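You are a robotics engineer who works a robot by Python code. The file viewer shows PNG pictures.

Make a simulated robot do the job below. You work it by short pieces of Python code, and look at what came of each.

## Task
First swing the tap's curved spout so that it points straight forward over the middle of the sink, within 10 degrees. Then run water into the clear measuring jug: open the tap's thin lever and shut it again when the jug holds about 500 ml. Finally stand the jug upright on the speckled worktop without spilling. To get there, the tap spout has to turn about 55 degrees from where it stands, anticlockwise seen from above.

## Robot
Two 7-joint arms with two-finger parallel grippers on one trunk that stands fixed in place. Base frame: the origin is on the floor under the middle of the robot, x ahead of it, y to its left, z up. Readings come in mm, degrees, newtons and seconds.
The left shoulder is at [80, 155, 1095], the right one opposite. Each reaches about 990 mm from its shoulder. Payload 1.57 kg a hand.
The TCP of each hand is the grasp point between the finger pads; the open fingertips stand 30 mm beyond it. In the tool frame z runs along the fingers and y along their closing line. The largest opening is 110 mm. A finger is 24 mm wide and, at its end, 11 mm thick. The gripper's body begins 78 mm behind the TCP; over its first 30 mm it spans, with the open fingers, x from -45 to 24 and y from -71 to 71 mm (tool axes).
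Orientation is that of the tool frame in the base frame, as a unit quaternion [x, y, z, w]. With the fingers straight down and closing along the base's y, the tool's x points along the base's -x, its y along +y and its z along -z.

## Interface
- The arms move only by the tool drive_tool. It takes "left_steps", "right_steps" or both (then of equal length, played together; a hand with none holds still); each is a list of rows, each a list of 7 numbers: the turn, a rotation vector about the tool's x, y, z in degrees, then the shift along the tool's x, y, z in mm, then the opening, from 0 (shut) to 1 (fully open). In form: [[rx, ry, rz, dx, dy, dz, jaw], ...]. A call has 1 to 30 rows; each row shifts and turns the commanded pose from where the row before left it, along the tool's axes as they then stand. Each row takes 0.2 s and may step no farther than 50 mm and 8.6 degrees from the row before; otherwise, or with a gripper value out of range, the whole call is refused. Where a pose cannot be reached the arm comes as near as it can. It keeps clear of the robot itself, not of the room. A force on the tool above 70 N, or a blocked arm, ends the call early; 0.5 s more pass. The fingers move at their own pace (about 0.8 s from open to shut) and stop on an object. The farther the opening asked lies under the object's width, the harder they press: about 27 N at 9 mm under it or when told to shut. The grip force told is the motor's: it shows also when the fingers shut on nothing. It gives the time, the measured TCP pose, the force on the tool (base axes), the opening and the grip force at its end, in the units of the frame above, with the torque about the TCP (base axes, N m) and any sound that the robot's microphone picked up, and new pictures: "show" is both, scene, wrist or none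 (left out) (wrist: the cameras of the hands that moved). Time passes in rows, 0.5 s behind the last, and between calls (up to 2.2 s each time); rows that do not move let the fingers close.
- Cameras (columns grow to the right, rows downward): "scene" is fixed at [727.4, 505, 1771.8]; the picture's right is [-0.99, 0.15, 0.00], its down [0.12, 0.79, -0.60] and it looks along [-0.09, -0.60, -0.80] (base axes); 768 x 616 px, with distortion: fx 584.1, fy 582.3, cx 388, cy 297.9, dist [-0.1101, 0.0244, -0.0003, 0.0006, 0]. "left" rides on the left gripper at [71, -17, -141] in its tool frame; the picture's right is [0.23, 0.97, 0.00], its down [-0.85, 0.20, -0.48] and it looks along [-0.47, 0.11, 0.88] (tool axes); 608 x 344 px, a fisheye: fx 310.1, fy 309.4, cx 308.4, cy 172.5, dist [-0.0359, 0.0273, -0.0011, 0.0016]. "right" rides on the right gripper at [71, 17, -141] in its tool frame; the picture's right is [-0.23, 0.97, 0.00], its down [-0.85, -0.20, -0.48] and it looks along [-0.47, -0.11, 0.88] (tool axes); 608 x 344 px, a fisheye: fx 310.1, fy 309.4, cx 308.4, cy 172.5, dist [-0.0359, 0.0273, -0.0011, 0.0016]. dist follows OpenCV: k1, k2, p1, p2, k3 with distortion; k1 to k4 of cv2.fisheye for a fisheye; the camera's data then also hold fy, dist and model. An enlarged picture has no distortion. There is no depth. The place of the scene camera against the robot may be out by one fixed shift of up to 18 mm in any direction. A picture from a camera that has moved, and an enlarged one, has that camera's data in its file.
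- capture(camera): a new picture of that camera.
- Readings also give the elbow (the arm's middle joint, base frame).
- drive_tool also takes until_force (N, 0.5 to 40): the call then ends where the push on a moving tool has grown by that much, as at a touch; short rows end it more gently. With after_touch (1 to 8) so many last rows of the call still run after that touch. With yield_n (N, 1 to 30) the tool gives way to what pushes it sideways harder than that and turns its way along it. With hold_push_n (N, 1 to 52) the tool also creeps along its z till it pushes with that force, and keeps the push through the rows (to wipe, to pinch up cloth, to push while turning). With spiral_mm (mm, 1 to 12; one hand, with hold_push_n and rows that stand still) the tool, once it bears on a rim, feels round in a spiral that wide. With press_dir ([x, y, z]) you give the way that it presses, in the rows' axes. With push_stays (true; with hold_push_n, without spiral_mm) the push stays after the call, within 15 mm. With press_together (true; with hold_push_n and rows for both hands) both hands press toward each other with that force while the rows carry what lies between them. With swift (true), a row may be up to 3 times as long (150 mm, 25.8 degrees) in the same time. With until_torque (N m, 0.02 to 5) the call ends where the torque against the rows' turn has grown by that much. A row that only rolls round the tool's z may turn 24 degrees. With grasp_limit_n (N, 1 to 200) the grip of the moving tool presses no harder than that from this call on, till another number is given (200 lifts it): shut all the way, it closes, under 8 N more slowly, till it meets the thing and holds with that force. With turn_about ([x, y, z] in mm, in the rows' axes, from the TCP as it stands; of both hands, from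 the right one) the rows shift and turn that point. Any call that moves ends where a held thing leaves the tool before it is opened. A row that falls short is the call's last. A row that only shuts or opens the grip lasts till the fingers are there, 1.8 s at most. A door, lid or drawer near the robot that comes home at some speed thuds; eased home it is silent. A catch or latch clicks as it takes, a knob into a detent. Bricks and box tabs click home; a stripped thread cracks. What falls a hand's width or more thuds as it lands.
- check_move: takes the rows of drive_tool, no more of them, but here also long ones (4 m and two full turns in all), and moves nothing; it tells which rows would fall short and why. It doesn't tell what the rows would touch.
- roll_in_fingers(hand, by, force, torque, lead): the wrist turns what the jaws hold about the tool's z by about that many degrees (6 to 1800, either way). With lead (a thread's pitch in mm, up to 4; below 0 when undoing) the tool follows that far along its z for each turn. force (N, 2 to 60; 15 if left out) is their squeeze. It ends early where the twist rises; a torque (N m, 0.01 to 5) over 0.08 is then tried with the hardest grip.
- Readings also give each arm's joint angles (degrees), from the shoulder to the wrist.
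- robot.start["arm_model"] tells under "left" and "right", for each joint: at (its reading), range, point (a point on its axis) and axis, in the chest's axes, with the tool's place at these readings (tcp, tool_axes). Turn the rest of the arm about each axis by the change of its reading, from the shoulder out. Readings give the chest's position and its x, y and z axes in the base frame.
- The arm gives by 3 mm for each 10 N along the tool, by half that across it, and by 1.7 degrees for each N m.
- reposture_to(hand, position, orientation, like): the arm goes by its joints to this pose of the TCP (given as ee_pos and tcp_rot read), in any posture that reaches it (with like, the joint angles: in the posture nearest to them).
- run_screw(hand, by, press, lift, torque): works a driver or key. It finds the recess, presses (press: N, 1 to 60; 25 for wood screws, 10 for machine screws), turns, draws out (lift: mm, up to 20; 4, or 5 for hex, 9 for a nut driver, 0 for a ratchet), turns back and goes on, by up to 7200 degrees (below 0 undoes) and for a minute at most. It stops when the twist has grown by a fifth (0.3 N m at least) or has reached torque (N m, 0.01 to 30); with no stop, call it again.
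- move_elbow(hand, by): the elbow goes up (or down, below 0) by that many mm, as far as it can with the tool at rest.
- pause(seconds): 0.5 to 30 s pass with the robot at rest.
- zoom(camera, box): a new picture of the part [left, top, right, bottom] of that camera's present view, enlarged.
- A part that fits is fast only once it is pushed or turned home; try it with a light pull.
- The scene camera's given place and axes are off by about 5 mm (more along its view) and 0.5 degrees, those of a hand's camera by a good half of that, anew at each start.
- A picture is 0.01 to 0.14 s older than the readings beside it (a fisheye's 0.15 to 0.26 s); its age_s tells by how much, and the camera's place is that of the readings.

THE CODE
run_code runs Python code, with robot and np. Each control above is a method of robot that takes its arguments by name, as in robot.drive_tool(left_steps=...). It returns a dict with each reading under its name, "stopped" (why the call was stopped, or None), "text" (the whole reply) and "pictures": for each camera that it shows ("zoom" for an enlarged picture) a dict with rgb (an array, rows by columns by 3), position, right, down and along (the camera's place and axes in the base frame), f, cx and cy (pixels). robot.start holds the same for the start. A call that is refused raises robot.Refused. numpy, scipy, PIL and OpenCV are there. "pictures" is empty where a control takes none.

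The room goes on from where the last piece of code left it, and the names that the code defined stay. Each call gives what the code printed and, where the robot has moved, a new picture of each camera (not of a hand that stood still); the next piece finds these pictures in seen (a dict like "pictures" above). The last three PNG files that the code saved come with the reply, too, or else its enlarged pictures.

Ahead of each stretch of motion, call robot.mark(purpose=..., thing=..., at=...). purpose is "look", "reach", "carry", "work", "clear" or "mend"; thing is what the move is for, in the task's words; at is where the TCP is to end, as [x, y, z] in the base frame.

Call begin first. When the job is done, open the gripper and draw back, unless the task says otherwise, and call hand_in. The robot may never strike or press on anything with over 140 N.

Request:
begin()

```text
The code runs in /workdir/runs/start0.
t: 0.0
left_ee_pos: [488.2, 159.8, 1338.4]
left_tcp_rot: [-0.001, 1.0, 0.0, -0.001]
left_wrist_force: [0.5, -0.2, -0.1]
left_ft_torque: [-0.05, -0.05, 0.01]
left_grip_width: 110.0
left_finger_force: 0.0
left_joint angles: [-9.5, 5.1, 0.8, 75.5, -9.3, 100.8, 8.6]
left_elbow: [150.7, 206.5, 1481.6]
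right_ee_pos: [467.6, -213.1, 1323.9]
right_tcp_rot: [0.0, 1.0, 0.0, -0.001]
right_wrist_force: [0.1, -0.3, -0.5]
right_ft_torque: [0.0, 0.02, 0.0]
right_grip_width: 110.2
right_finger_force: 0.1
right_joint angles: [-4.8, 0.8, -2.1, 81.8, -9.2, 97.7, 1.5]
right_elbow: [124.1, -213.7, 1481.6]
chest position: [83.0, 0.2, 1094.4]
chest axes: [[1.0, 0.0, -0.0025], [0.0, 1.0, 0.0001], [0.0025, -0.0001, 1.0]]
at 0 s; pictures: scene, right, left
```

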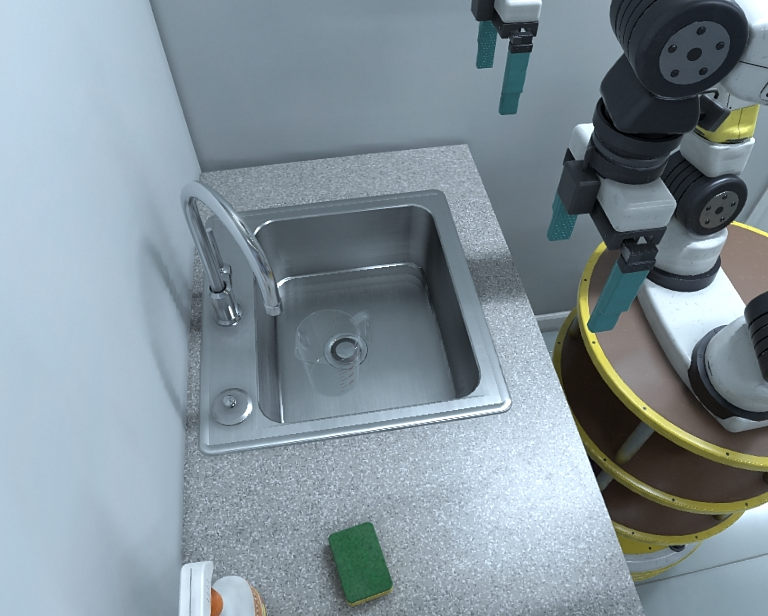

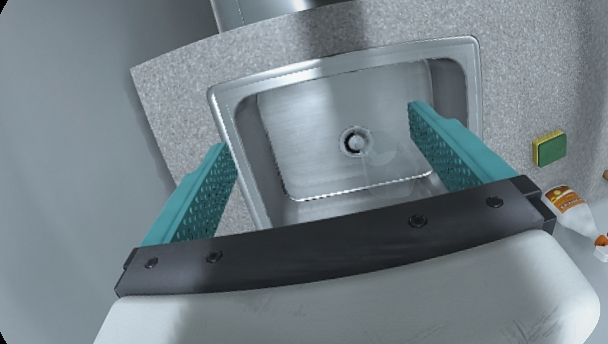

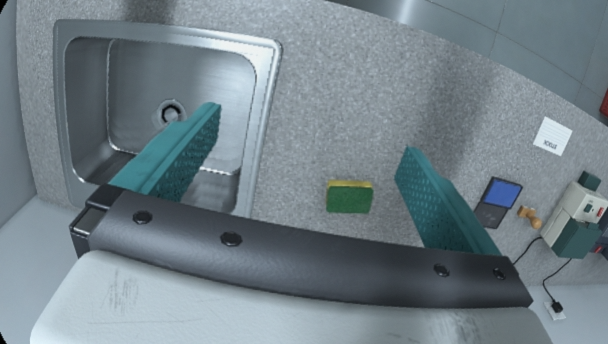

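```python
print(robot.start.keys())
print(robot.start['arm_model'])
for k,v in robot.start['pictures'].items():
    print(k,{a:b for a,b in v.items() if a!='rgb'})
z1=robot.zoom(camera='scene',box=[160,160,320,340])
z2=robot.zoom(camera='scene',box=[270,290,400,410])
z3=robot.zoom(camera='right',box=[320,100,450,210])
for z in (z1,z2,z3):
    print({a:(b if a!='rgb' else b.shape) for a,b in z['pictures']['zoom'].items()})
```

```text
dict_keys(['stopped', 'text', 't', 'left_ee_pos', 'left_tcp_rot', 'left_wrist_force', 'left_ft_torque', 'left_grip_width', 'left_finger_force', 'left_joint angles', 'left_elbow', 'right_ee_pos', 'right_tcp_rot', 'right_wrist_force', 'right_ft_torque', 'right_grip_width', 'right_finger_force', 'right_joint angles', 'right_elbow', 'chest position', 'chest axes', 'pictures', 'arm_model'])
{'left': {'at': [-9.53, 5.12, 0.76, 75.49, -9.27, 100.81, 8.64], 'range': [[-129.0, 129.0], [-84.0, 118.0], [-147.0, 147.0], [2.0, 147.0], [-164.0, 164.0], [-115.0, 115.0], [-172.0, 172.0]], 'point': [[-2.3, 131.2, -147.8], [-2.7, 155.1, 0.3], [7.4, 172.1, 116.3], [68.7, 204.3, 384.7], [170.4, 195.1, 443.4], [399.9, 160.2, 488.6], [400.2, 160.2, 418.6]], 'axis': [[-0.0024, 0.1594, 0.9872], [0.1659, 0.9736, -0.1568], [-0.0856, -0.1442, -0.9858], [0.1789, 0.9712, -0.1576], [-0.9703, 0.1477, -0.1914], [0.1503, 0.9886, 0.0005], [-0.004, 0.0001, 1.0]], 'slides': [False, False, False, False, False, False, False], 'tcp': [400.8, 160.2, 245.6], 'tool_axes': [[-1.0, 0.0001, -0.004], [0.0001, 1.0, -0.0001], [0.004, -0.0001, -1.0]]}, 'right': {'at': [-4.83, 0.78, -2.12, 81.76, -9.22, 97.73, 1.48], 'range': [[-129.0, 129.0], [-84.0, 118.0], [-147.0, 147.0], [2.0, 147.0], [-164.0, 164.0], [-115.0, 115.0], [-172.0, 172.0]], 'point': [[-2.3, -131.0, -147.8], [-2.7, -154.9,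 0.3], [-1.4, -173.5, 116.5], [40.1, -215.0, 387.4], [145.2, -218.5, 440.5], [379.4, -212.4, 473.2], [379.6, -212.4, 403.2]], 'axis': [[0.0024, 0.1592, -0.9872], [-0.0846, 0.9837, 0.1584], [0.0111, -0.1581, 0.9874], [-0.0477, 0.9862, 0.1584], [0.9901, 0.0256, 0.1383], [-0.0259, 0.9997, -0.0002], [0.0039, -0.0001, -1.0]], 'slides': [False, False, False, False, False, False, False], 'tcp': [380.3, -212.4, 230.2], 'tool_axes': [[-1.0, -0.0001, -0.0039], [-0.0001, 1.0, -0.0001], [0.0039, -0.0001, -1.0]]}}
scene {'position': array([ 727.4,  505. , 1771.8]), 'right': array([-0.988 ,  0.1545,  0.    ]), 'down': array([ 0.1232,  0.7879, -0.6033]), 'along': array([-0.0932, -0.5961, -0.7975]), 'f': 584.1, 'cx': 388.0, 'cy': 297.9, 'fy': 582.3, 'dist': array([-0.1101,  0.0244, -0.0003,  0.0006,  0.    ]), 'model': 'radial', 'age_s': 0.108}
right {'position': array([ 396.3, -195.8, 1462.3]), 'right': array([ 0.2268,  0.974 , -0.0012]), 'down': array([ 0.8564, -0.1988,  0.4763]), 'along': array([ 0.4637, -0.109 , -0.8793]), 'f': 310.1, 'cx': 308.4, 'cy': 172.5, 'fy': 309.4, 'dist': array([-0.0359,  0.0273, -0.0011,  0.0016]), 'model': 'fisheye', 'age_s': 0.176}
left {'position': array([ 416.9,  144.4, 1480.4]), 'right': array([-0.2262,  0.9741, -0.    ]), 'down': array([0.856 , 0.1987, 0.4773]), 'along': array([ 0.465 ,  0.1079, -0.8787]), 'f': 310.1, 'cx': 308.4, 'cy': 172.5, 'fy': 309.4, 'dist': array([-0.0359,  0.0273, -0.0011,  0.0016]), 'model': 'fisheye', 'age_s': 0.213}
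{'position': array([ 727.4,  505. , 1771.8]), 'right': array([-0.988 ,  0.1545,  0.    ]), 'down': array([ 0.1232,  0.7879, -0.6033]), 'along': array([-0.0932, -0.5961, -0.7975]), 'f': 1944.2, 'cx': 885.8, 'cy': 471.0, 'age_s': 0.108, 'rgb': (614, 768, 3)}
{'position': array([ 727.4,  505. , 1771.8]), 'right': array([-0.988 ,  0.1545,  0.    ]), 'down': array([ 0.1232,  0.7879, -0.6033]), 'along': array([-0.0932, -0.5961, -0.7975]), 'f': 2956.5, 'cx': 654.9, 'cy': 40.1, 'age_s': 0.108, 'rgb': (614, 768, 3)}
{'position': array([ 396.3, -195.8, 1462.3]), 'right': array([ 0.2268,  0.974 , -0.0012]), 'down': array([ 0.8564, -0.1988,  0.4763]), 'along': array([ 0.4637, -0.109 , -0.8793]), 'f': 1297.3, 'cx': -48.9, 'cy': 386.4, 'age_s': 0.176, 'rgb': (608, 608, 3)}
at 0 s; pictures: 002_zoom.png, 003_zoom.png, 004_zoom.png
```

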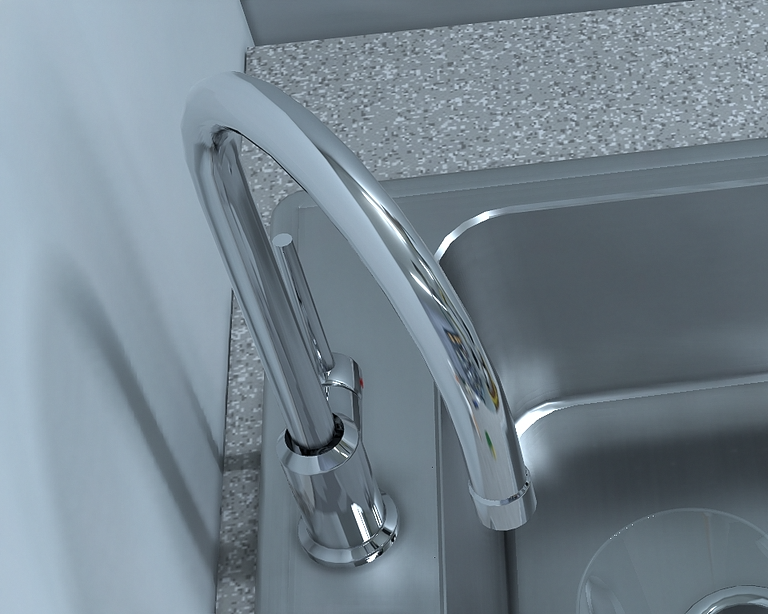

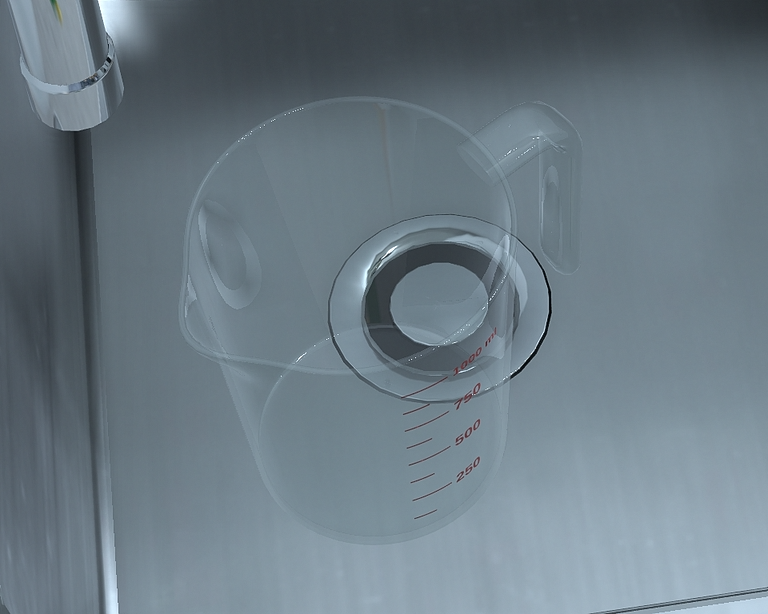

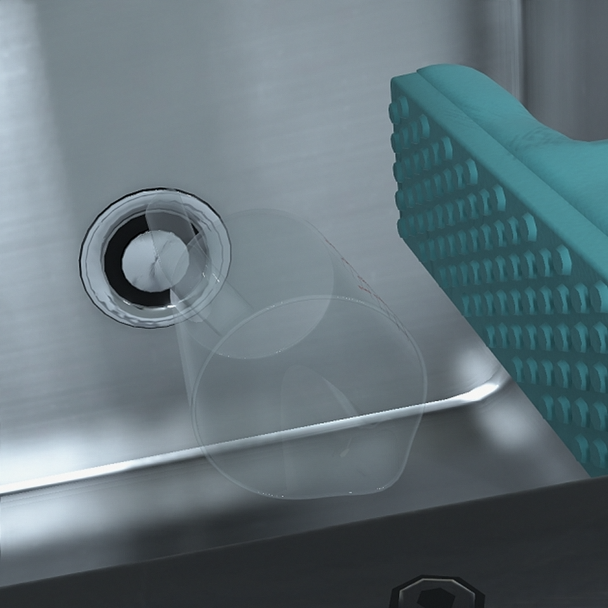

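```python
import cv2
from PIL import Image, ImageDraw
from scipy.spatial.transform import Rotation as R
from scipy.optimize import least_squares
np.set_printoptions(precision=3,suppress=True)
def camM(p): return np.array([p['right'],p['down'],p['along']],float)
def Kof(p): return np.array([[p['f'],0,p['cx']],[0,p.get('fy',p['f']),p['cy']],[0,0,1.]])
def ray(p,uv):
    uv=np.array(uv,float).reshape(1,1,2)
    m=p.get('model')
    if m=='fisheye': n=cv2.fisheye.undistortPoints(uv,Kof(p),np.array(p['dist'],float))[0,0]
    elif m=='radial': n=cv2.undistortPoints(uv,Kof(p),np.array(p['dist'],float))[0,0]
    else: n=np.array([(uv[0,0,0]-p['cx'])/p['f'],(uv[0,0,1]-p['cy'])/p.get('fy',p['f'])])
    d=camM(p).T@np.array([n[0],n[1],1.]); return np.array(p['position'],float),d/np.linalg.norm(d)
def proj(p,P):
    P=np.atleast_2d(np.array(P,float)); c=(P-p['position'])@camM(p).T
    m=p.get('model')
    if m=='fisheye': return cv2.fisheye.projectPoints(c.reshape(-1,1,3),np.zeros(3),np.zeros(3),Kof(p),np.array(p['dist'],float))[0].reshape(-1,2)
    if m=='radial': return cv2.projectPoints(c.reshape(-1,1,3),np.zeros(3),np.zeros(3),Kof(p),np.array(p['dist'],float))[0].reshape(-1,2)
    return np.c_[p['f']*c[:,0]/c[:,2]+p['cx'],p.get('fy',p['f'])*c[:,1]/c[:,2]+p['cy']]
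def onz(p,uv,z):
    o,d=ray(p,uv); return o+d*(z-o[2])/d[2]
def tri(*obs):
    A=np.zeros((3,3));b=np.zeros(3);rs=[ray(p,uv) for p,uv in obs]
    for o,d in rs:
        M=np.eye(3)-np.outer(d,d);A+=M;b+=M@o
    X=np.linalg.solve(A,b)
    return X,[round(float(np.linalg.norm(np.cross(X-o,d))),1) for o,d in rs]
def Z(cam,box): return robot.zoom(camera=cam,box=box)['pictures']['zoom']
S0=robot.start['pictures']['scene'];R0=robot.start['pictures']['right'];L0=robot.start['pictures']['left']
Ztap=z1['pictures']['zoom'];Zjug=z2['pictures']['zoom'];Zrj=z3['pictures']['zoom']
print('drain',tri((Zjug,(440,307)),(Zrj,(155,258)),(L0,(171,114))))
Zl=Z('left',[40,0,300,240])
Zr=Z('right',[190,20,500,240])
Zs=Z('scene',[170,140,540,470])
```

```text
drain (array([ 715.065, -149.339,  746.588]), [7.7, 3.0, 9.9])
at 0 s; pictures: 005_zoom.png, 006_zoom.png, 007_zoom.png
```

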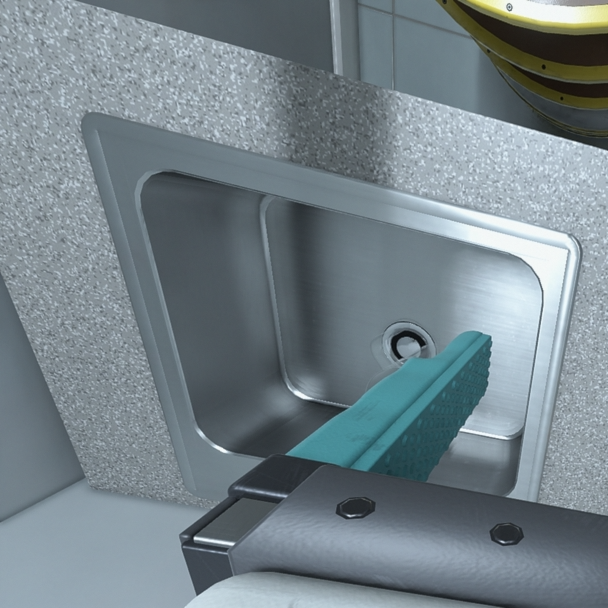

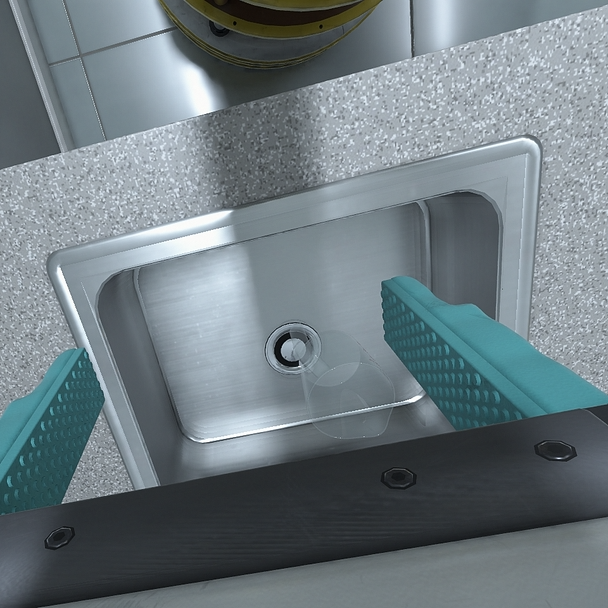

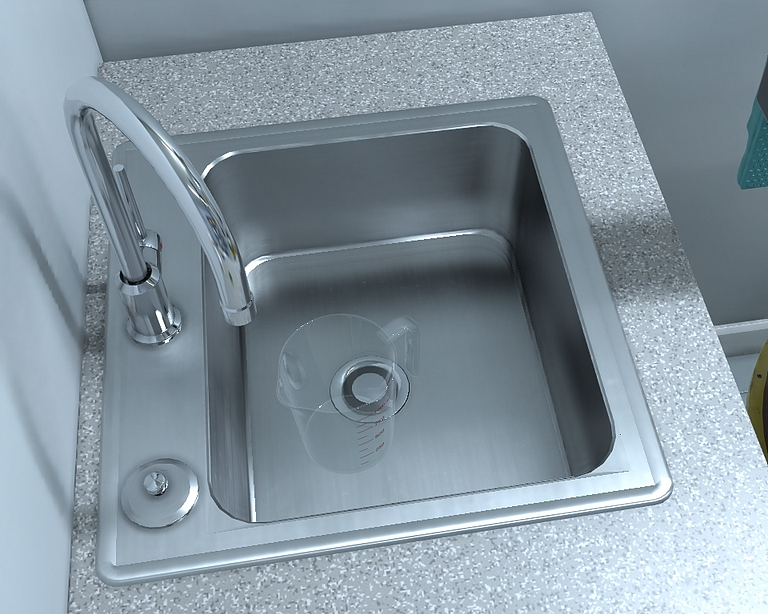

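```python
def draw(p,pts,name,r=3,lines=None):
    im=Image.fromarray(p['rgb'].astype(np.uint8)).copy();d=ImageDraw.Draw(im)
    for u,v in proj(p,pts): d.ellipse([u-r,v-r,u+r,v+r],outline=(255,0,0))
    for L in lines or []:
        d.line([tuple(q) for q in proj(p,L)],fill=(255,255,0))
    im.save(name)
Zf1=Z('scene',[570,270,650,345]);Zf2=Z('scene',[530,185,600,250]);Zf3=Z('scene',[455,30,545,125])
def tips(P): return [np.array(P)+[sx*12,sy,-30] for sx in(-1,1) for sy in (-66,-55,55,66)]
draw(Zf1,tips(robot.start['left_ee_pos']),'a.png');draw(Zf2,tips(robot.start['left_ee_pos']),'b.png');draw(Zf3,tips(robot.start['right_ee_pos']),'c.png')
```

```text
at 0 s; pictures: a.png, b.png, c.png
```

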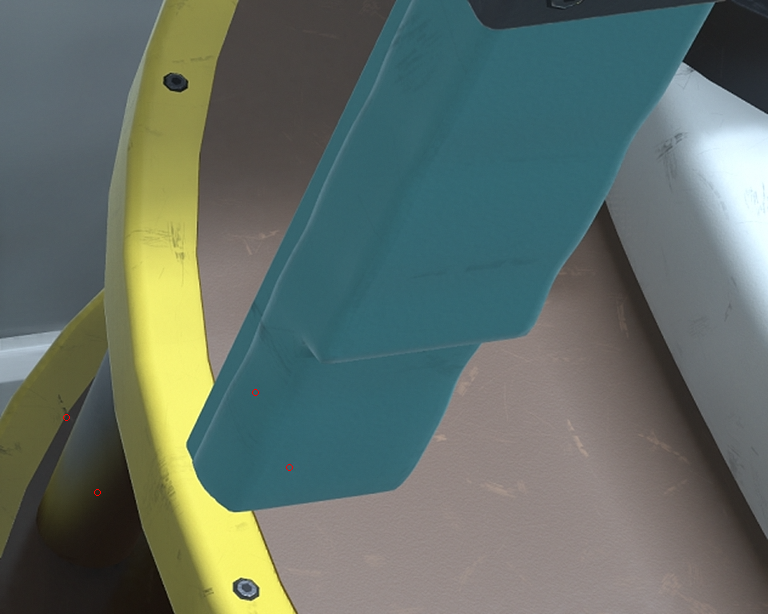

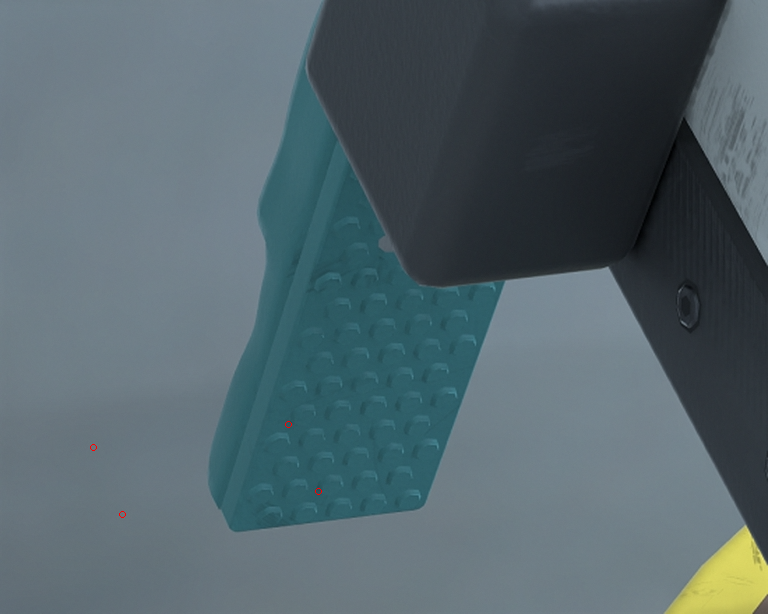

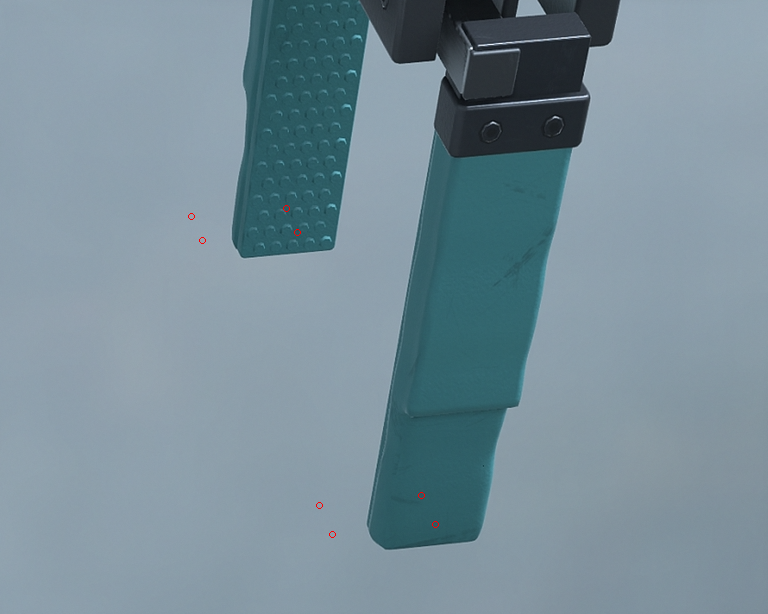

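```python
Za=Z('scene',[310,510,410,616]);Zb=Z('left',[315,165,385,230]);Zc=Z('right',[520,115,580,180])
```

```text
at 0 s; pictures: 011_zoom.png, 012_zoom.png, 013_zoom.png
```

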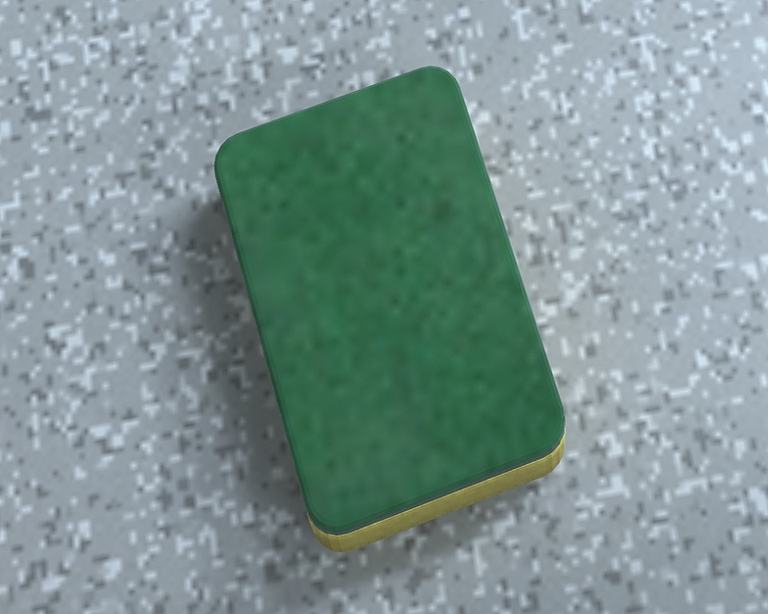

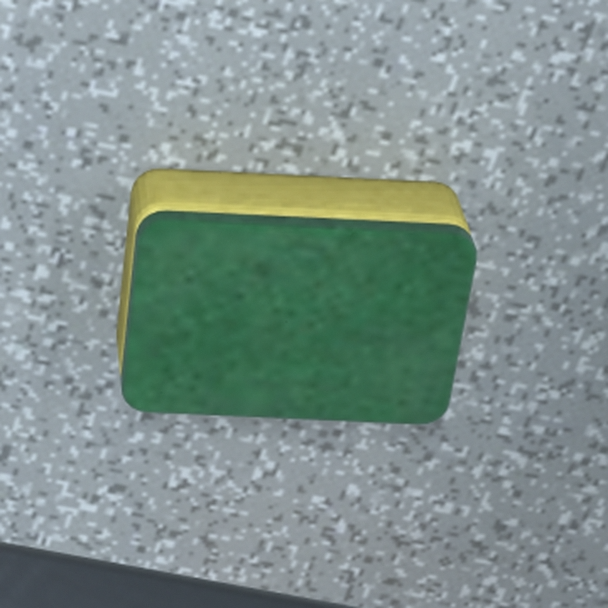

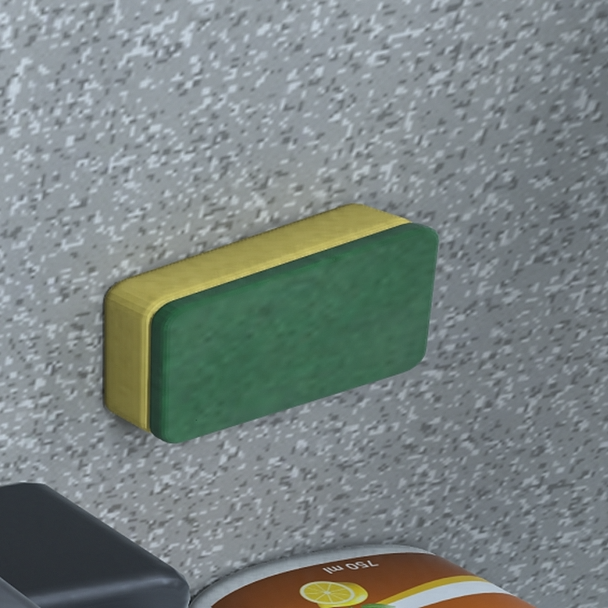

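```python
Zd=Z('left',[150,85,235,170]);Ze=Z('left',[380,135,450,205]);Zg=Z('right',[190,125,260,195])
```

```text
at 0 s; pictures: 014_zoom.png, 015_zoom.png, 016_zoom.png
```

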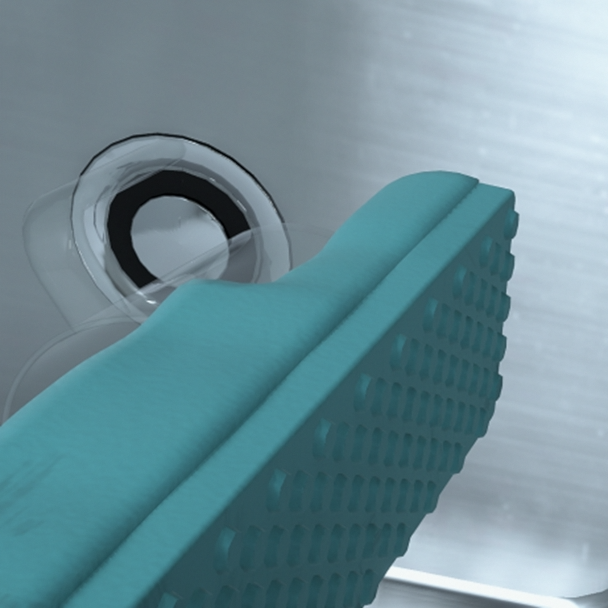

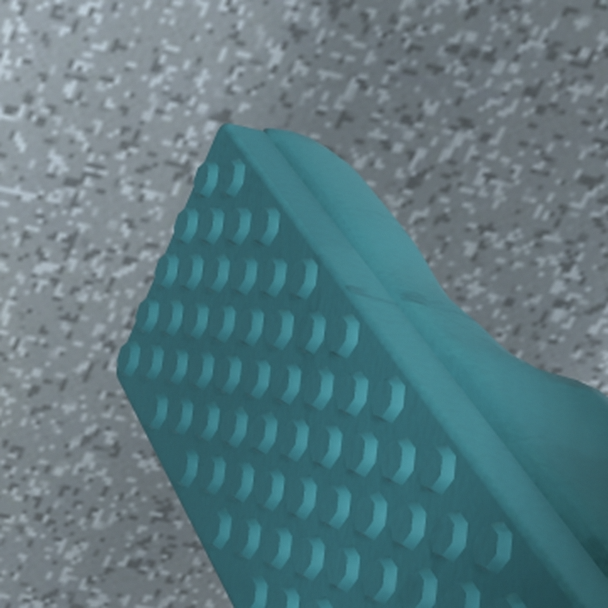

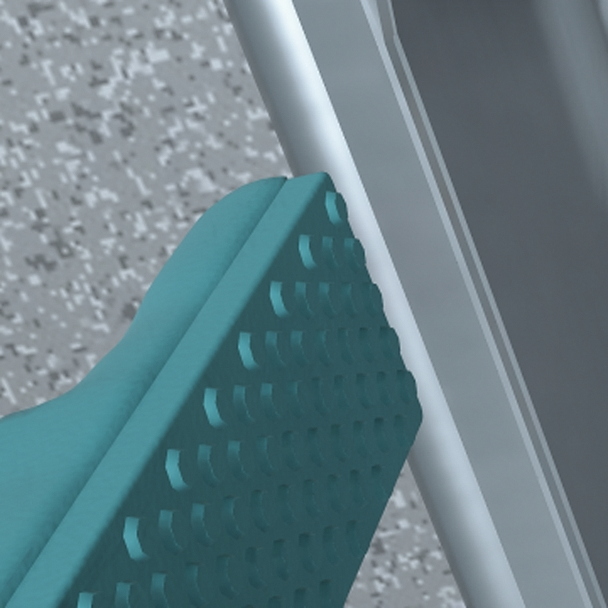

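```python
Zh=Z('scene',[400,125,510,225]);Zi=Z('right',[115,40,245,140]);Zj=Z('scene',[450,365,540,435])
```

```text
at 0 s; pictures: 017_zoom.png, 018_zoom.png, 019_zoom.png
```

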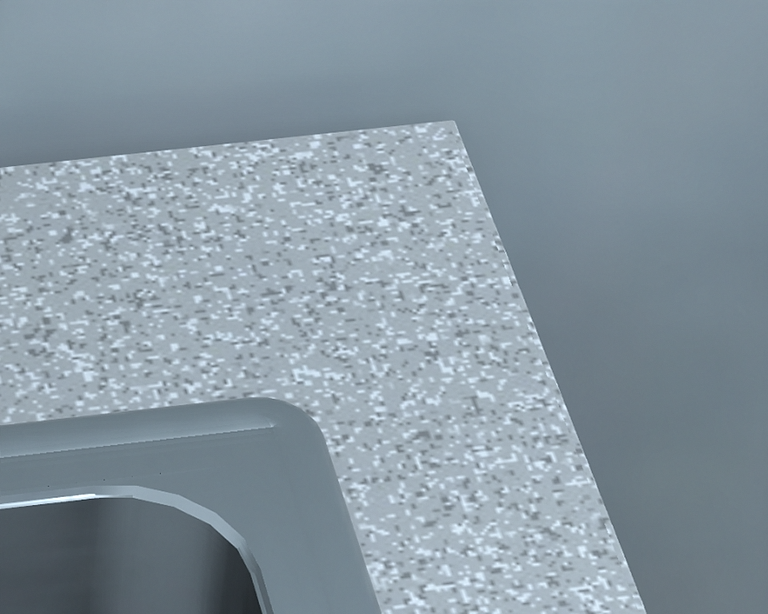

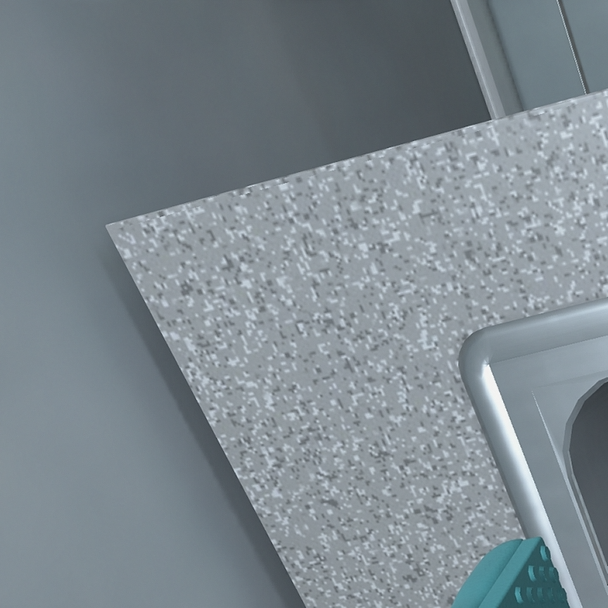

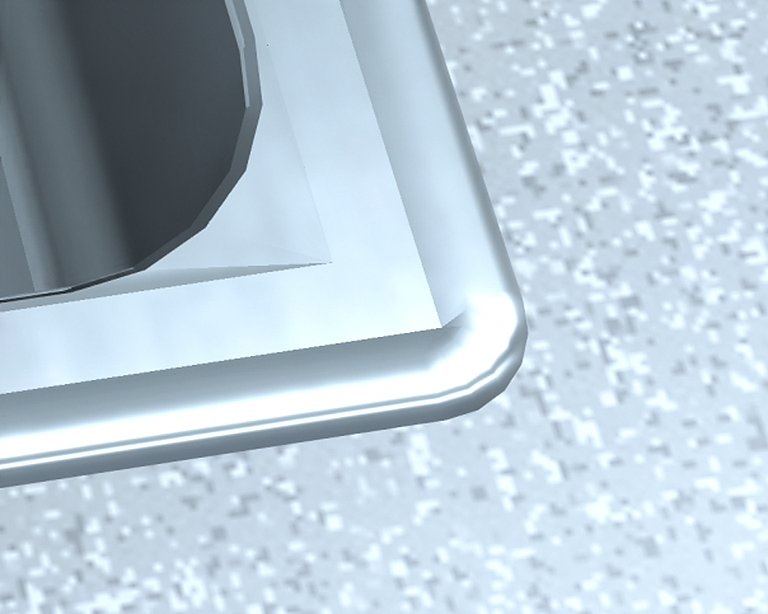

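```python
Zk=Z('right',[440,25,500,85]);Zm=Z('left',[240,25,300,85]);Zn=Z('left',[15,0,125,215])
```

```text
at 0 s; pictures: 020_zoom.png, 021_zoom.png, 022_zoom.png
```

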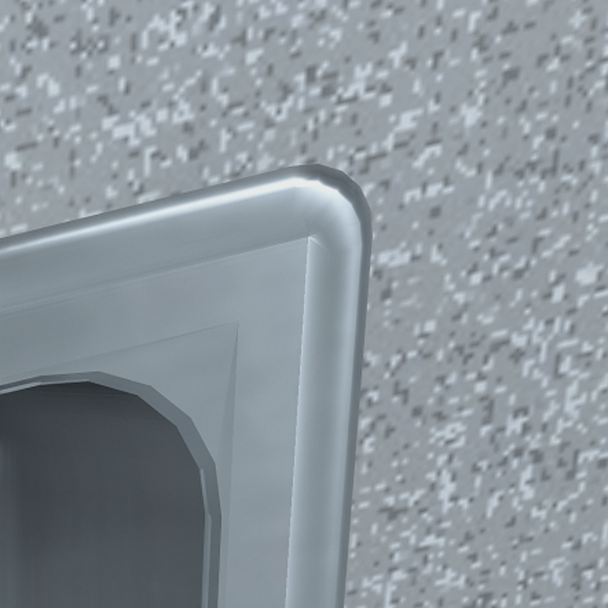

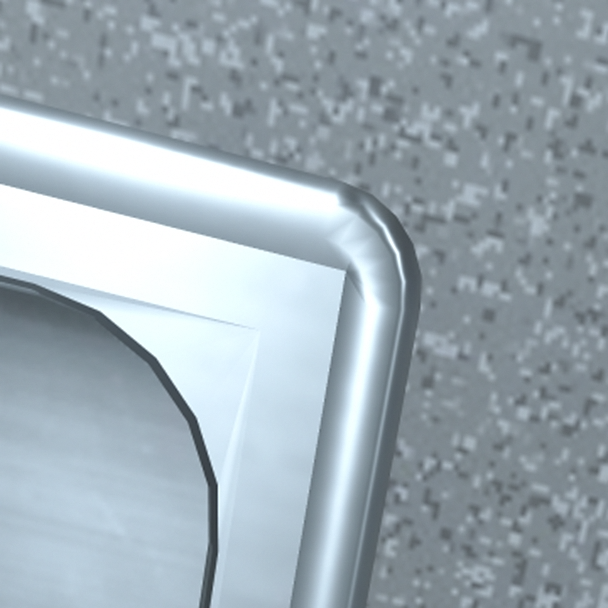

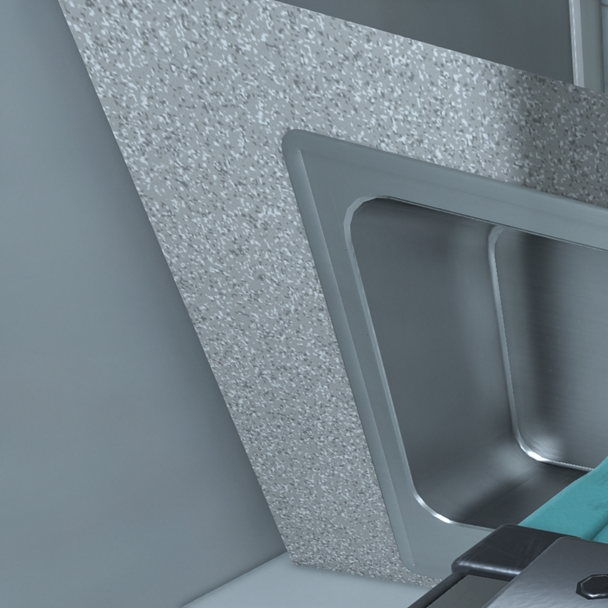

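```python
# corrections expressed in camera axes: rot (deg) and shift (mm)
CAL={'s':np.zeros(6),'l':np.zeros(6),'r':np.zeros(6)}
def cor(p,c):
    if isinstance(c,str): c=CAL[c]
    M=camM(p);q=dict(p);M2=R.from_rotvec(np.radians(c[:3])).as_matrix()@M
    q['right'],q['down'],q['along']=M2;q['position']=np.array(p['position'])+M.T@c[3:];return q
def tool(r,h): return np.array(r[h+'_ee_pos'],float),R.from_quat(r[h+'_tcp_rot'])
def tp(r,h,v): P,Q=tool(r,h);return P+Q.apply(v)
st=robot.start;w=55.6
known=[('s',Zf1,(187,447),tp(st,'left',[-12,w,30])),('s',Zf2,(230,533),tp(st,'left',[-12,-w,30])),('s',Zf2,(425,509),tp(st,'left',[12,-w,30])),
('s',Zf3,(241,258),tp(st,'right',[-12,-w,30])),('s',Zf3,(335,249),tp(st,'right',[12,-w,30])),('s',Zf3,(367,526),tp(st,'right',[-12,w,30])),
('l',Zd,(515,190),tp(st,'left',[12,-w,30])),('l',Ze,(222,124),tp(st,'left',[12,w,30])),('l',Ze,(116,375),tp(st,'left',[-12,w,30])),
('r',Zg,(328,172),tp(st,'right',[12,-w,30])),('r',Zg,(424,415),tp(st,'right',[-12,-w,30])),('r',Zrj,(391,78),tp(st,'right',[12,w,30])),('r',Zrj,(399,236),tp(st,'right',[-12,w,30]))]
feats={'drain':[('s',Zjug,(439,304)),('r',Zrj,(155,260)),('l',Zd,(179,243))],
'sponge':[('s',Za,(388,292)),('l',Zb,(296,322)),('r',Zc,(310,329))],
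'wcorner':[('s',Zh,(456,121)),('r',Zi,(106,224))],
'sink1':[('s',Zj,(442,328)),('r',Zk,(308,236)),('l',Zm,(345,269))],
'sink1b':[('s',Zj,(332,263)),('r',Zk,(238,323)),('l',Zm,(258,329))],
'sink2':[('s',Zh,(277,427)),('r',Zi,(489,364))],
'wback':[('s',Ztap,(246,47)),('l',Zn,(293,563))]}
def ang(p,uv,X):
    o,d=ray(p,uv);v=X-o;v/=np.linalg.norm(v);return np.cross(v,d)
def res(x):
    c={'s':x[:6],'l':x[6:12],'r':x[12:18]};r=[]
    for k,p,uv,X in known:
        q=cor(p,c[k]);r+=list(ang(q,uv,X)*np.linalg.norm(X-q['position'])/(0.8 if k=='s' else 0.4))
    for i,(n,ob) in enumerate(feats.items()):
        X=x[18+3*i:21+3*i]
        for k,p,uv in ob: r+=list(ang(cor(p,c[k]),uv,X)/0.001)
    r+=list(x[:3]/0.5)+list(x[3:6]/12)+list(x[6:9]/.3)+list(x[9:12]/3)+list(x[12:15]/.3)+list(x[15:18]/3)
    return np.array(r)
x0=np.r_[np.zeros(18),np.concatenate([tri(*[(p,uv) for k,p,uv in ob])[0] for ob in feats.values()])]
s=least_squares(res,x0);x=s.x
print(s.cost,x[:18].reshape(3,6));CAL={'s':x[:6],'l':x[6:12],'r':x[12:18]}
for i,n in enumerate(feats):print(n,x[18+3*i:21+3*i])
print(cor(S0,'s')['position']-S0['position']);print(np.round(s.fun,1))
```

```text
21.008523784130382 [[ -0.567  -0.045  -0.345 -11.625   1.62    7.642]
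 [  0.095  -0.154   0.284  -3.909  -1.311   7.069]
 [  0.227   0.55    0.015  -5.233   3.435  -1.114]]
drain [ 724.654 -159.844  741.922]
sponge [746.893 308.415 941.475]
wcorner [ 377.826 -573.089  909.399]
sink1 [487.199  93.52  911.936]
sink1b [504.622  76.303 912.196]
sink2 [ 486.145 -410.064  914.351]
wback [1000.221 -573.267  911.334]
[10.973 -5.075 -7.072]
[-0.1  0.2 -0.1 -0.3  0.3 -0.1 -0.2 -0.   0.2  0.2 -0.  -0.   0.1 -0.2
  0.3  0.8 -0.1 -0.3 -0.4 -0.2 -0.1  0.2 -0.5 -0.2  0.5  0.5  0.5 -0.2
 -0.8  0.3 -0.3  0.7 -0.4  0.9 -1.1  0.  -0.4  1.3  0.2 -0.1  0.3 -0.2
 -0.2  0.8 -0.   0.1 -1.   0.4  0.2 -1.   0.2 -0.9 -0.3 -0.7  0.8  0.9
  1.5 -0.6 -0.4  0.7  0.3  0.3 -0.2 -0.2  0.4 -0.1 -0.3 -0.8 -0.5  0.4
  0.6 -0.   0.   0.5 -0.3 -0.2 -1.1 -0.6  0.2  0.8 -0.1  0.2  0.2 -0.3
 -0.1 -0.1  0.  -0.1 -0.  -0.   0.1  0.   0.  -1.1 -0.1 -0.7 -1.   0.1
  0.6  0.3 -0.5  0.9 -1.3 -0.4  2.4  0.8  1.8  0.1 -1.7  1.1 -0.4]
at 0 s; pictures: none, as the robot has not moved
```

```python
known2=[('s',Zf1,(187,447),'left',-1,1),('s',Zf2,(230,533),'left',-1,-1),('s',Zf2,(425,509),'left',1,-1),
('s',Zf3,(241,258),'right',-1,-1),('s',Zf3,(335,249),'right',1,-1),('s',Zf3,(367,526),'right',-1,1),
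('l',Zd,(515,190),'left',1,-1),('l',Ze,(222,124),'left',1,1),('l',Ze,(116,375),'left',-1,1),
('r',Zg,(328,172),'right',1,-1),('r',Zg,(424,415),'right',-1,-1),('r',Zrj,(391,78),'right',1,1),('r',Zrj,(399,236),'right',-1,1)]
def res(x):
    c={'s':x[:6],'l':x[6:12],'r':x[12:18]};r=[];a,w,t=x[18:21]
    for k,p,uv,h,sx,sy in known2:
        X=tp(st,h,[sx*a,sy*w,t])
        q=cor(p,c[k]);r+=list(ang(q,uv,X)*np.linalg.norm(X-q['position'])/(1.0 if k=='s' else 0.4))
    for i,(n,ob) in enumerate(feats.items()):
        X=x[21+3*i:24+3*i]
        for k,p,uv in ob: r+=list(ang(cor(p,c[k]),uv,X)/0.001)
    r+=list(x[:3]/0.5)+list(x[3:6]/12)+list(x[6:9]/.3)+list(x[9:12]/3)+list(x[12:15]/.3)+list(x[15:18]/3)+[(a-12)/.5,(w-55.6)/1,(t-30)/2]
    return np.array(r)
x0=np.r_[np.zeros(18),12,55.6,30,np.concatenate([tri(*[(p,uv) for k,p,uv in ob])[0] for ob in feats.values()])]
s=least_squares(res,x0);x=s.x
print(s.cost,x[:18].reshape(3,6),x[18:21]);CAL={'s':x[:6],'l':x[6:12],'r':x[12:18]}
for i,n in enumerate(feats):print(n,x[21+3*i:24+3*i])
print(cor(S0,'s')['position']-S0['position'])
Zt1=Z('scene',[195,215,265,335]);Zt2=Z('scene',[245,270,305,325]);Zt3=Z('scene',[175,170,275,260])
```

```text
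17.53264804999791 [[ -0.58   -0.047  -0.289 -11.33    1.463   7.473]
 [  0.059  -0.209   0.319  -4.068  -0.7     5.535]
 [  0.223   0.554   0.037  -5.241   3.858  -2.817]] [11.754 56.067 29.424]
drain [ 724.405 -159.689  742.792]
sponge [746.225 308.674 942.931]
wcorner [ 377.376 -574.509  909.122]
sink1 [486.72   93.629 913.245]
sink1b [504.161  76.425 913.485]
sink2 [ 485.935 -410.603  914.644]
wback [ 999.875 -572.008  912.66 ]
[10.677 -5.053 -6.842]
at 0 s; pictures: 023_zoom.png, 024_zoom.png, 025_zoom.png
```

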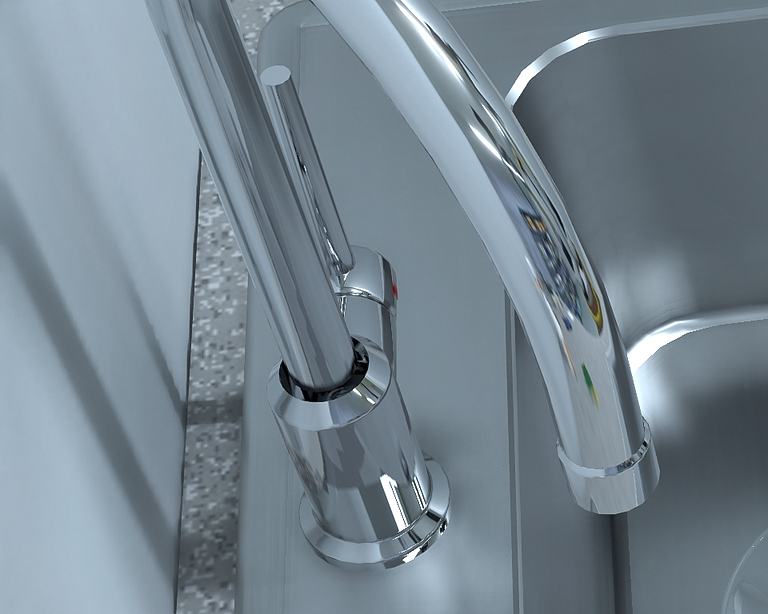

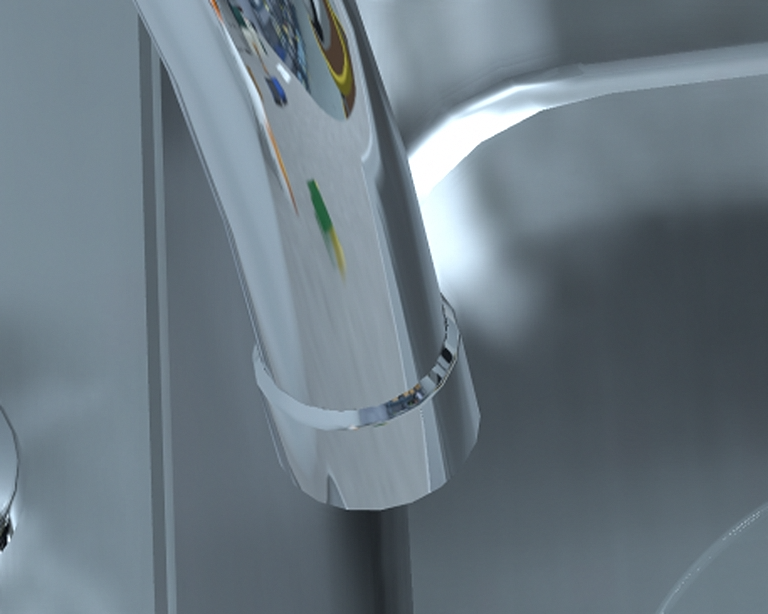

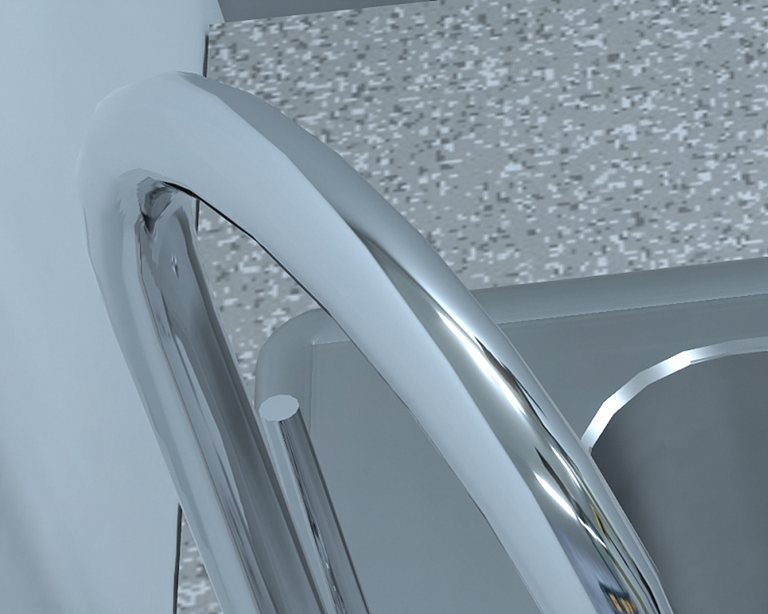

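```python
c=lambda p:cor(p,'s')
B=onz(c(Zt1),(375,507),918);print('base',B)
def onplane(p,uv,P0,n):
    o,d=ray(p,uv);n=np.array(n,float);return o+d*((np.array(P0)-o)@n)/(d@n)
for a in (120,125,130):
    u=np.array([np.cos(np.radians(a)),np.sin(np.radians(a)),0]);n=np.cross(u,[0,0,1])
    print(a)
    for p,uv in [(Zt1,(323,366)),(Zt3,(260,600)),(Zt3,(150,280)),(Zt3,(135,150)),(Zt3,(200,135)),(Zt3,(300,200)),(Zt3,(420,320)),(Zt3,(530,475)),(Zt1,(590,370)),(Zt2,(355,345)),(Zt2,(378,428))]:
        X=onplane(c(p),uv,B,n);print('  ',X,'r',round((X-B)@u,1))
# lever on plane x=B.x
for uv in [(275,75),(338,265),(360,290),(396,291)]: print('lever',onplane(c(Zt1),uv,B,[1,0,0]))
for uv in [(323,366),(330,385)]: print('body',onplane(c(Zt1),uv,B,[0,1,0]))
# sink
for uv in [(200,250),(209,450),(400,131),(400,503),(570,290),(160,492)]: print('sink',onz(c(Zs),uv,913))
```

```text
base [ 928.206 -156.22   918.   ]
120
   [ 927.599 -155.169  999.378] r 1.2
   [ 932.283 -163.282 1063.963] r -8.2
   [ 927.679 -155.307 1176.67 ] r 1.1
   [ 914.711 -132.847 1231.986] r 27.0
   [ 890.296  -90.558 1269.535] r 75.8
   [ 866.426  -49.214 1286.929] r 123.6
   [ 843.963  -10.307 1290.9  ] r 168.5
   [ 827.764   17.751 1278.358] r 200.9
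   [ 809.551   49.297 1225.045] r 237.3
   [ 811.228   46.392 1194.698] r 234.0
   [ 811.055   46.692 1179.609] r 234.3
125
   [ 927.69  -155.483  999.011] r 0.9
   [ 931.659 -161.152 1066.213] r -6.0
   [ 927.758 -155.58  1176.425] r 0.8
   [ 916.615 -139.667 1226.242] r 20.2
   [ 894.996 -108.791 1254.238] r 57.9
   [ 873.012  -77.395 1262.398] r 96.2
   [ 851.513  -46.692 1257.097] r 133.7
   [ 835.495  -23.815 1236.413] r 161.6
   [ 816.944    2.678 1169.191] r 194.0
   [ 818.677    0.203 1136.624] r 191.0
   [ 818.499    0.458 1119.901] r 191.3
130
   [ 927.744 -155.669  998.793] r 0.7
   [ 931.292 -159.898 1067.539] r -4.8
   [ 927.805 -155.742 1176.28 ] r 0.6
   [ 917.761 -143.773 1222.784] r 16.2
   [ 897.917 -120.123 1244.73 ] r 47.1
   [ 877.239  -95.48  1246.656] r 79.3
   [ 856.512  -70.778 1234.719] r 111.5
   [ 840.732  -51.973 1207.998] r 136.1
   [ 822.088  -29.754 1130.336] r 165.1
   [ 823.847  -31.85  1096.324] r 162.4
   [ 823.666  -31.634 1078.456] r 162.6
lever [ 928.206 -222.893 1069.417]
lever [ 928.206 -218.009  979.272]
lever [ 928.206 -235.183  945.664]
lever [ 928.206 -286.339  885.535]
body [ 927.903 -156.22   998.149]
body [ 927.944 -156.22   987.919]
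sink [ 882.309 -249.03   913.   ]
sink [878.521  -6.644 913.   ]
sink [ 650.818 -393.087  913.   ]
sink [713.177  73.97  913.   ]
sink [ 510.411 -134.417  913.   ]
sink [922.57   29.135 913.   ]
at 0 s; pictures: none, as the robot has not moved
```

```python
def enh(p,name,scale=1.5,box=None):
    g=cv2.cvtColor(p['rgb'].astype(np.uint8),cv2.COLOR_RGB2LAB)
    g[...,0]=cv2.createCLAHE(4,(6,6)).apply(g[...,0]);im=cv2.cvtColor(g,cv2.COLOR_LAB2RGB)
    Image.fromarray(im).save(name)
Zj2=Z('scene',[335,300,385,350]);Zrj2=Z('right',[340,122,405,190])
enh(Zjug,'a.png');enh(Zj2,'b.png');enh(Zrj2,'c.png')
```

```text
at 0 s; pictures: a.png, b.png, c.png
```

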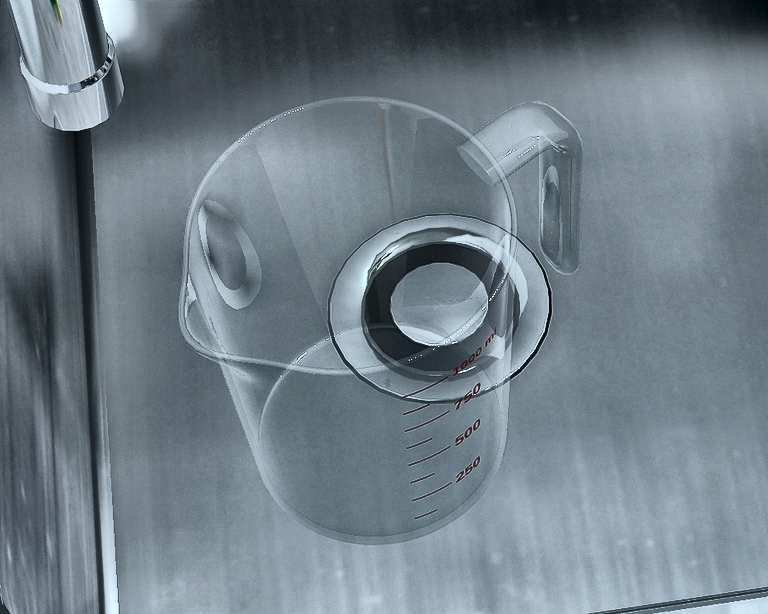

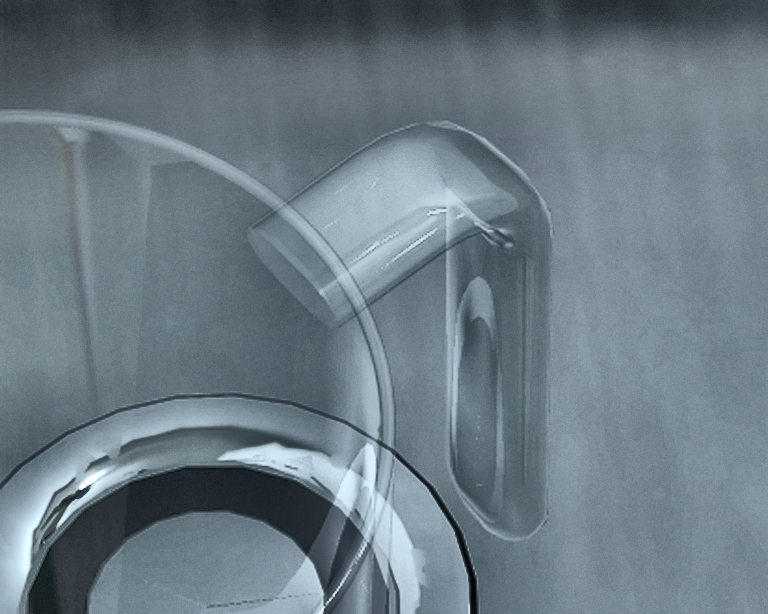

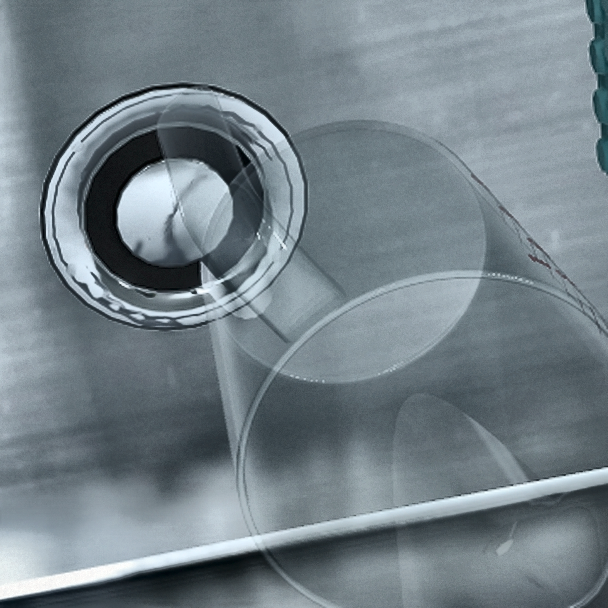

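```python
cr=lambda p:cor(p,'r');cl=lambda p:cor(p,'l')
rimS=[(360,96),(300,107),(240,138),(200,185),(420,108),(480,145),(510,190),(517,235),(490,305),(440,347),(380,370),(320,374)]
rimR=[(315,295),(260,307),(215,342),(192,395),(200,442),(240,485),(375,307),(415,345),(427,385)]
botS=[(375,545),(320,534),(275,500),(440,531),(485,495)]
botR2=[(355,120),(410,130),(450,152),(305,131)]
def f(x):
    cx,cy,zt,rt,zb,rb=x;r=[]
    for uv in rimS:r.append(np.hypot(*(onz(c(Zjug),uv,zt)[:2]-[cx,cy]))-rt)
    for uv in rimR:r.append(np.hypot(*(onz(cr(Zrj),uv,zt)[:2]-[cx,cy]))-rt)
    for uv in botS:r.append(np.hypot(*(onz(c(Zjug),uv,zb)[:2]-[cx,cy]))-rb)
    for uv in botR2:r.append(np.hypot(*(onz(cr(Zrj2),uv,zb)[:2]-[cx,cy]))-rb)
    return r
s=least_squares(f,[750,-90,880,60,743,50]);print(s.x,np.round(s.fun,1));J=s.x
print('handle root',tri((c(Zj2),(297,262)),(cr(Zrj2),(320,322))))
print('handle end',tri((c(Zj2),(500,505)),(cr(Zrj2),(188,108))))
print('handle corner',tri((c(Zj2),(480,165)),(cr(Zrj2),(235,235))))
print('lip',onz(c(Zjug),(188,346),J[2]),onz(cr(Zrj),(392,486),J[2]))
```

```text
[ 753.894 -104.033  884.548   59.539  739.352   48.705] [ 0.9 -0.  -0.1 -0.4 -0.2 -0.4  0.2  0.6  0.7  0.1  0.1  0.3 -0.9  0.6
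  0.6 -0.1 -0.7  0.5 -1.2 -1.   0.5 -0.3 -0.4  0.2  0.8  1.5 -0.3 -0.7
 -0.  -0.7]
handle root (array([ 705.191, -132.149,  879.576]), [0.6, 0.6])
handle end (array([ 674.083, -151.549,  776.017]), [0.5, 0.5])
handle corner (array([ 675.239, -151.035,  872.997]), [1.3, 1.3])
lip [814.137 -65.065 884.548] [817.037 -65.959 884.548]
at 0 s; pictures: none, as the robot has not moved
```

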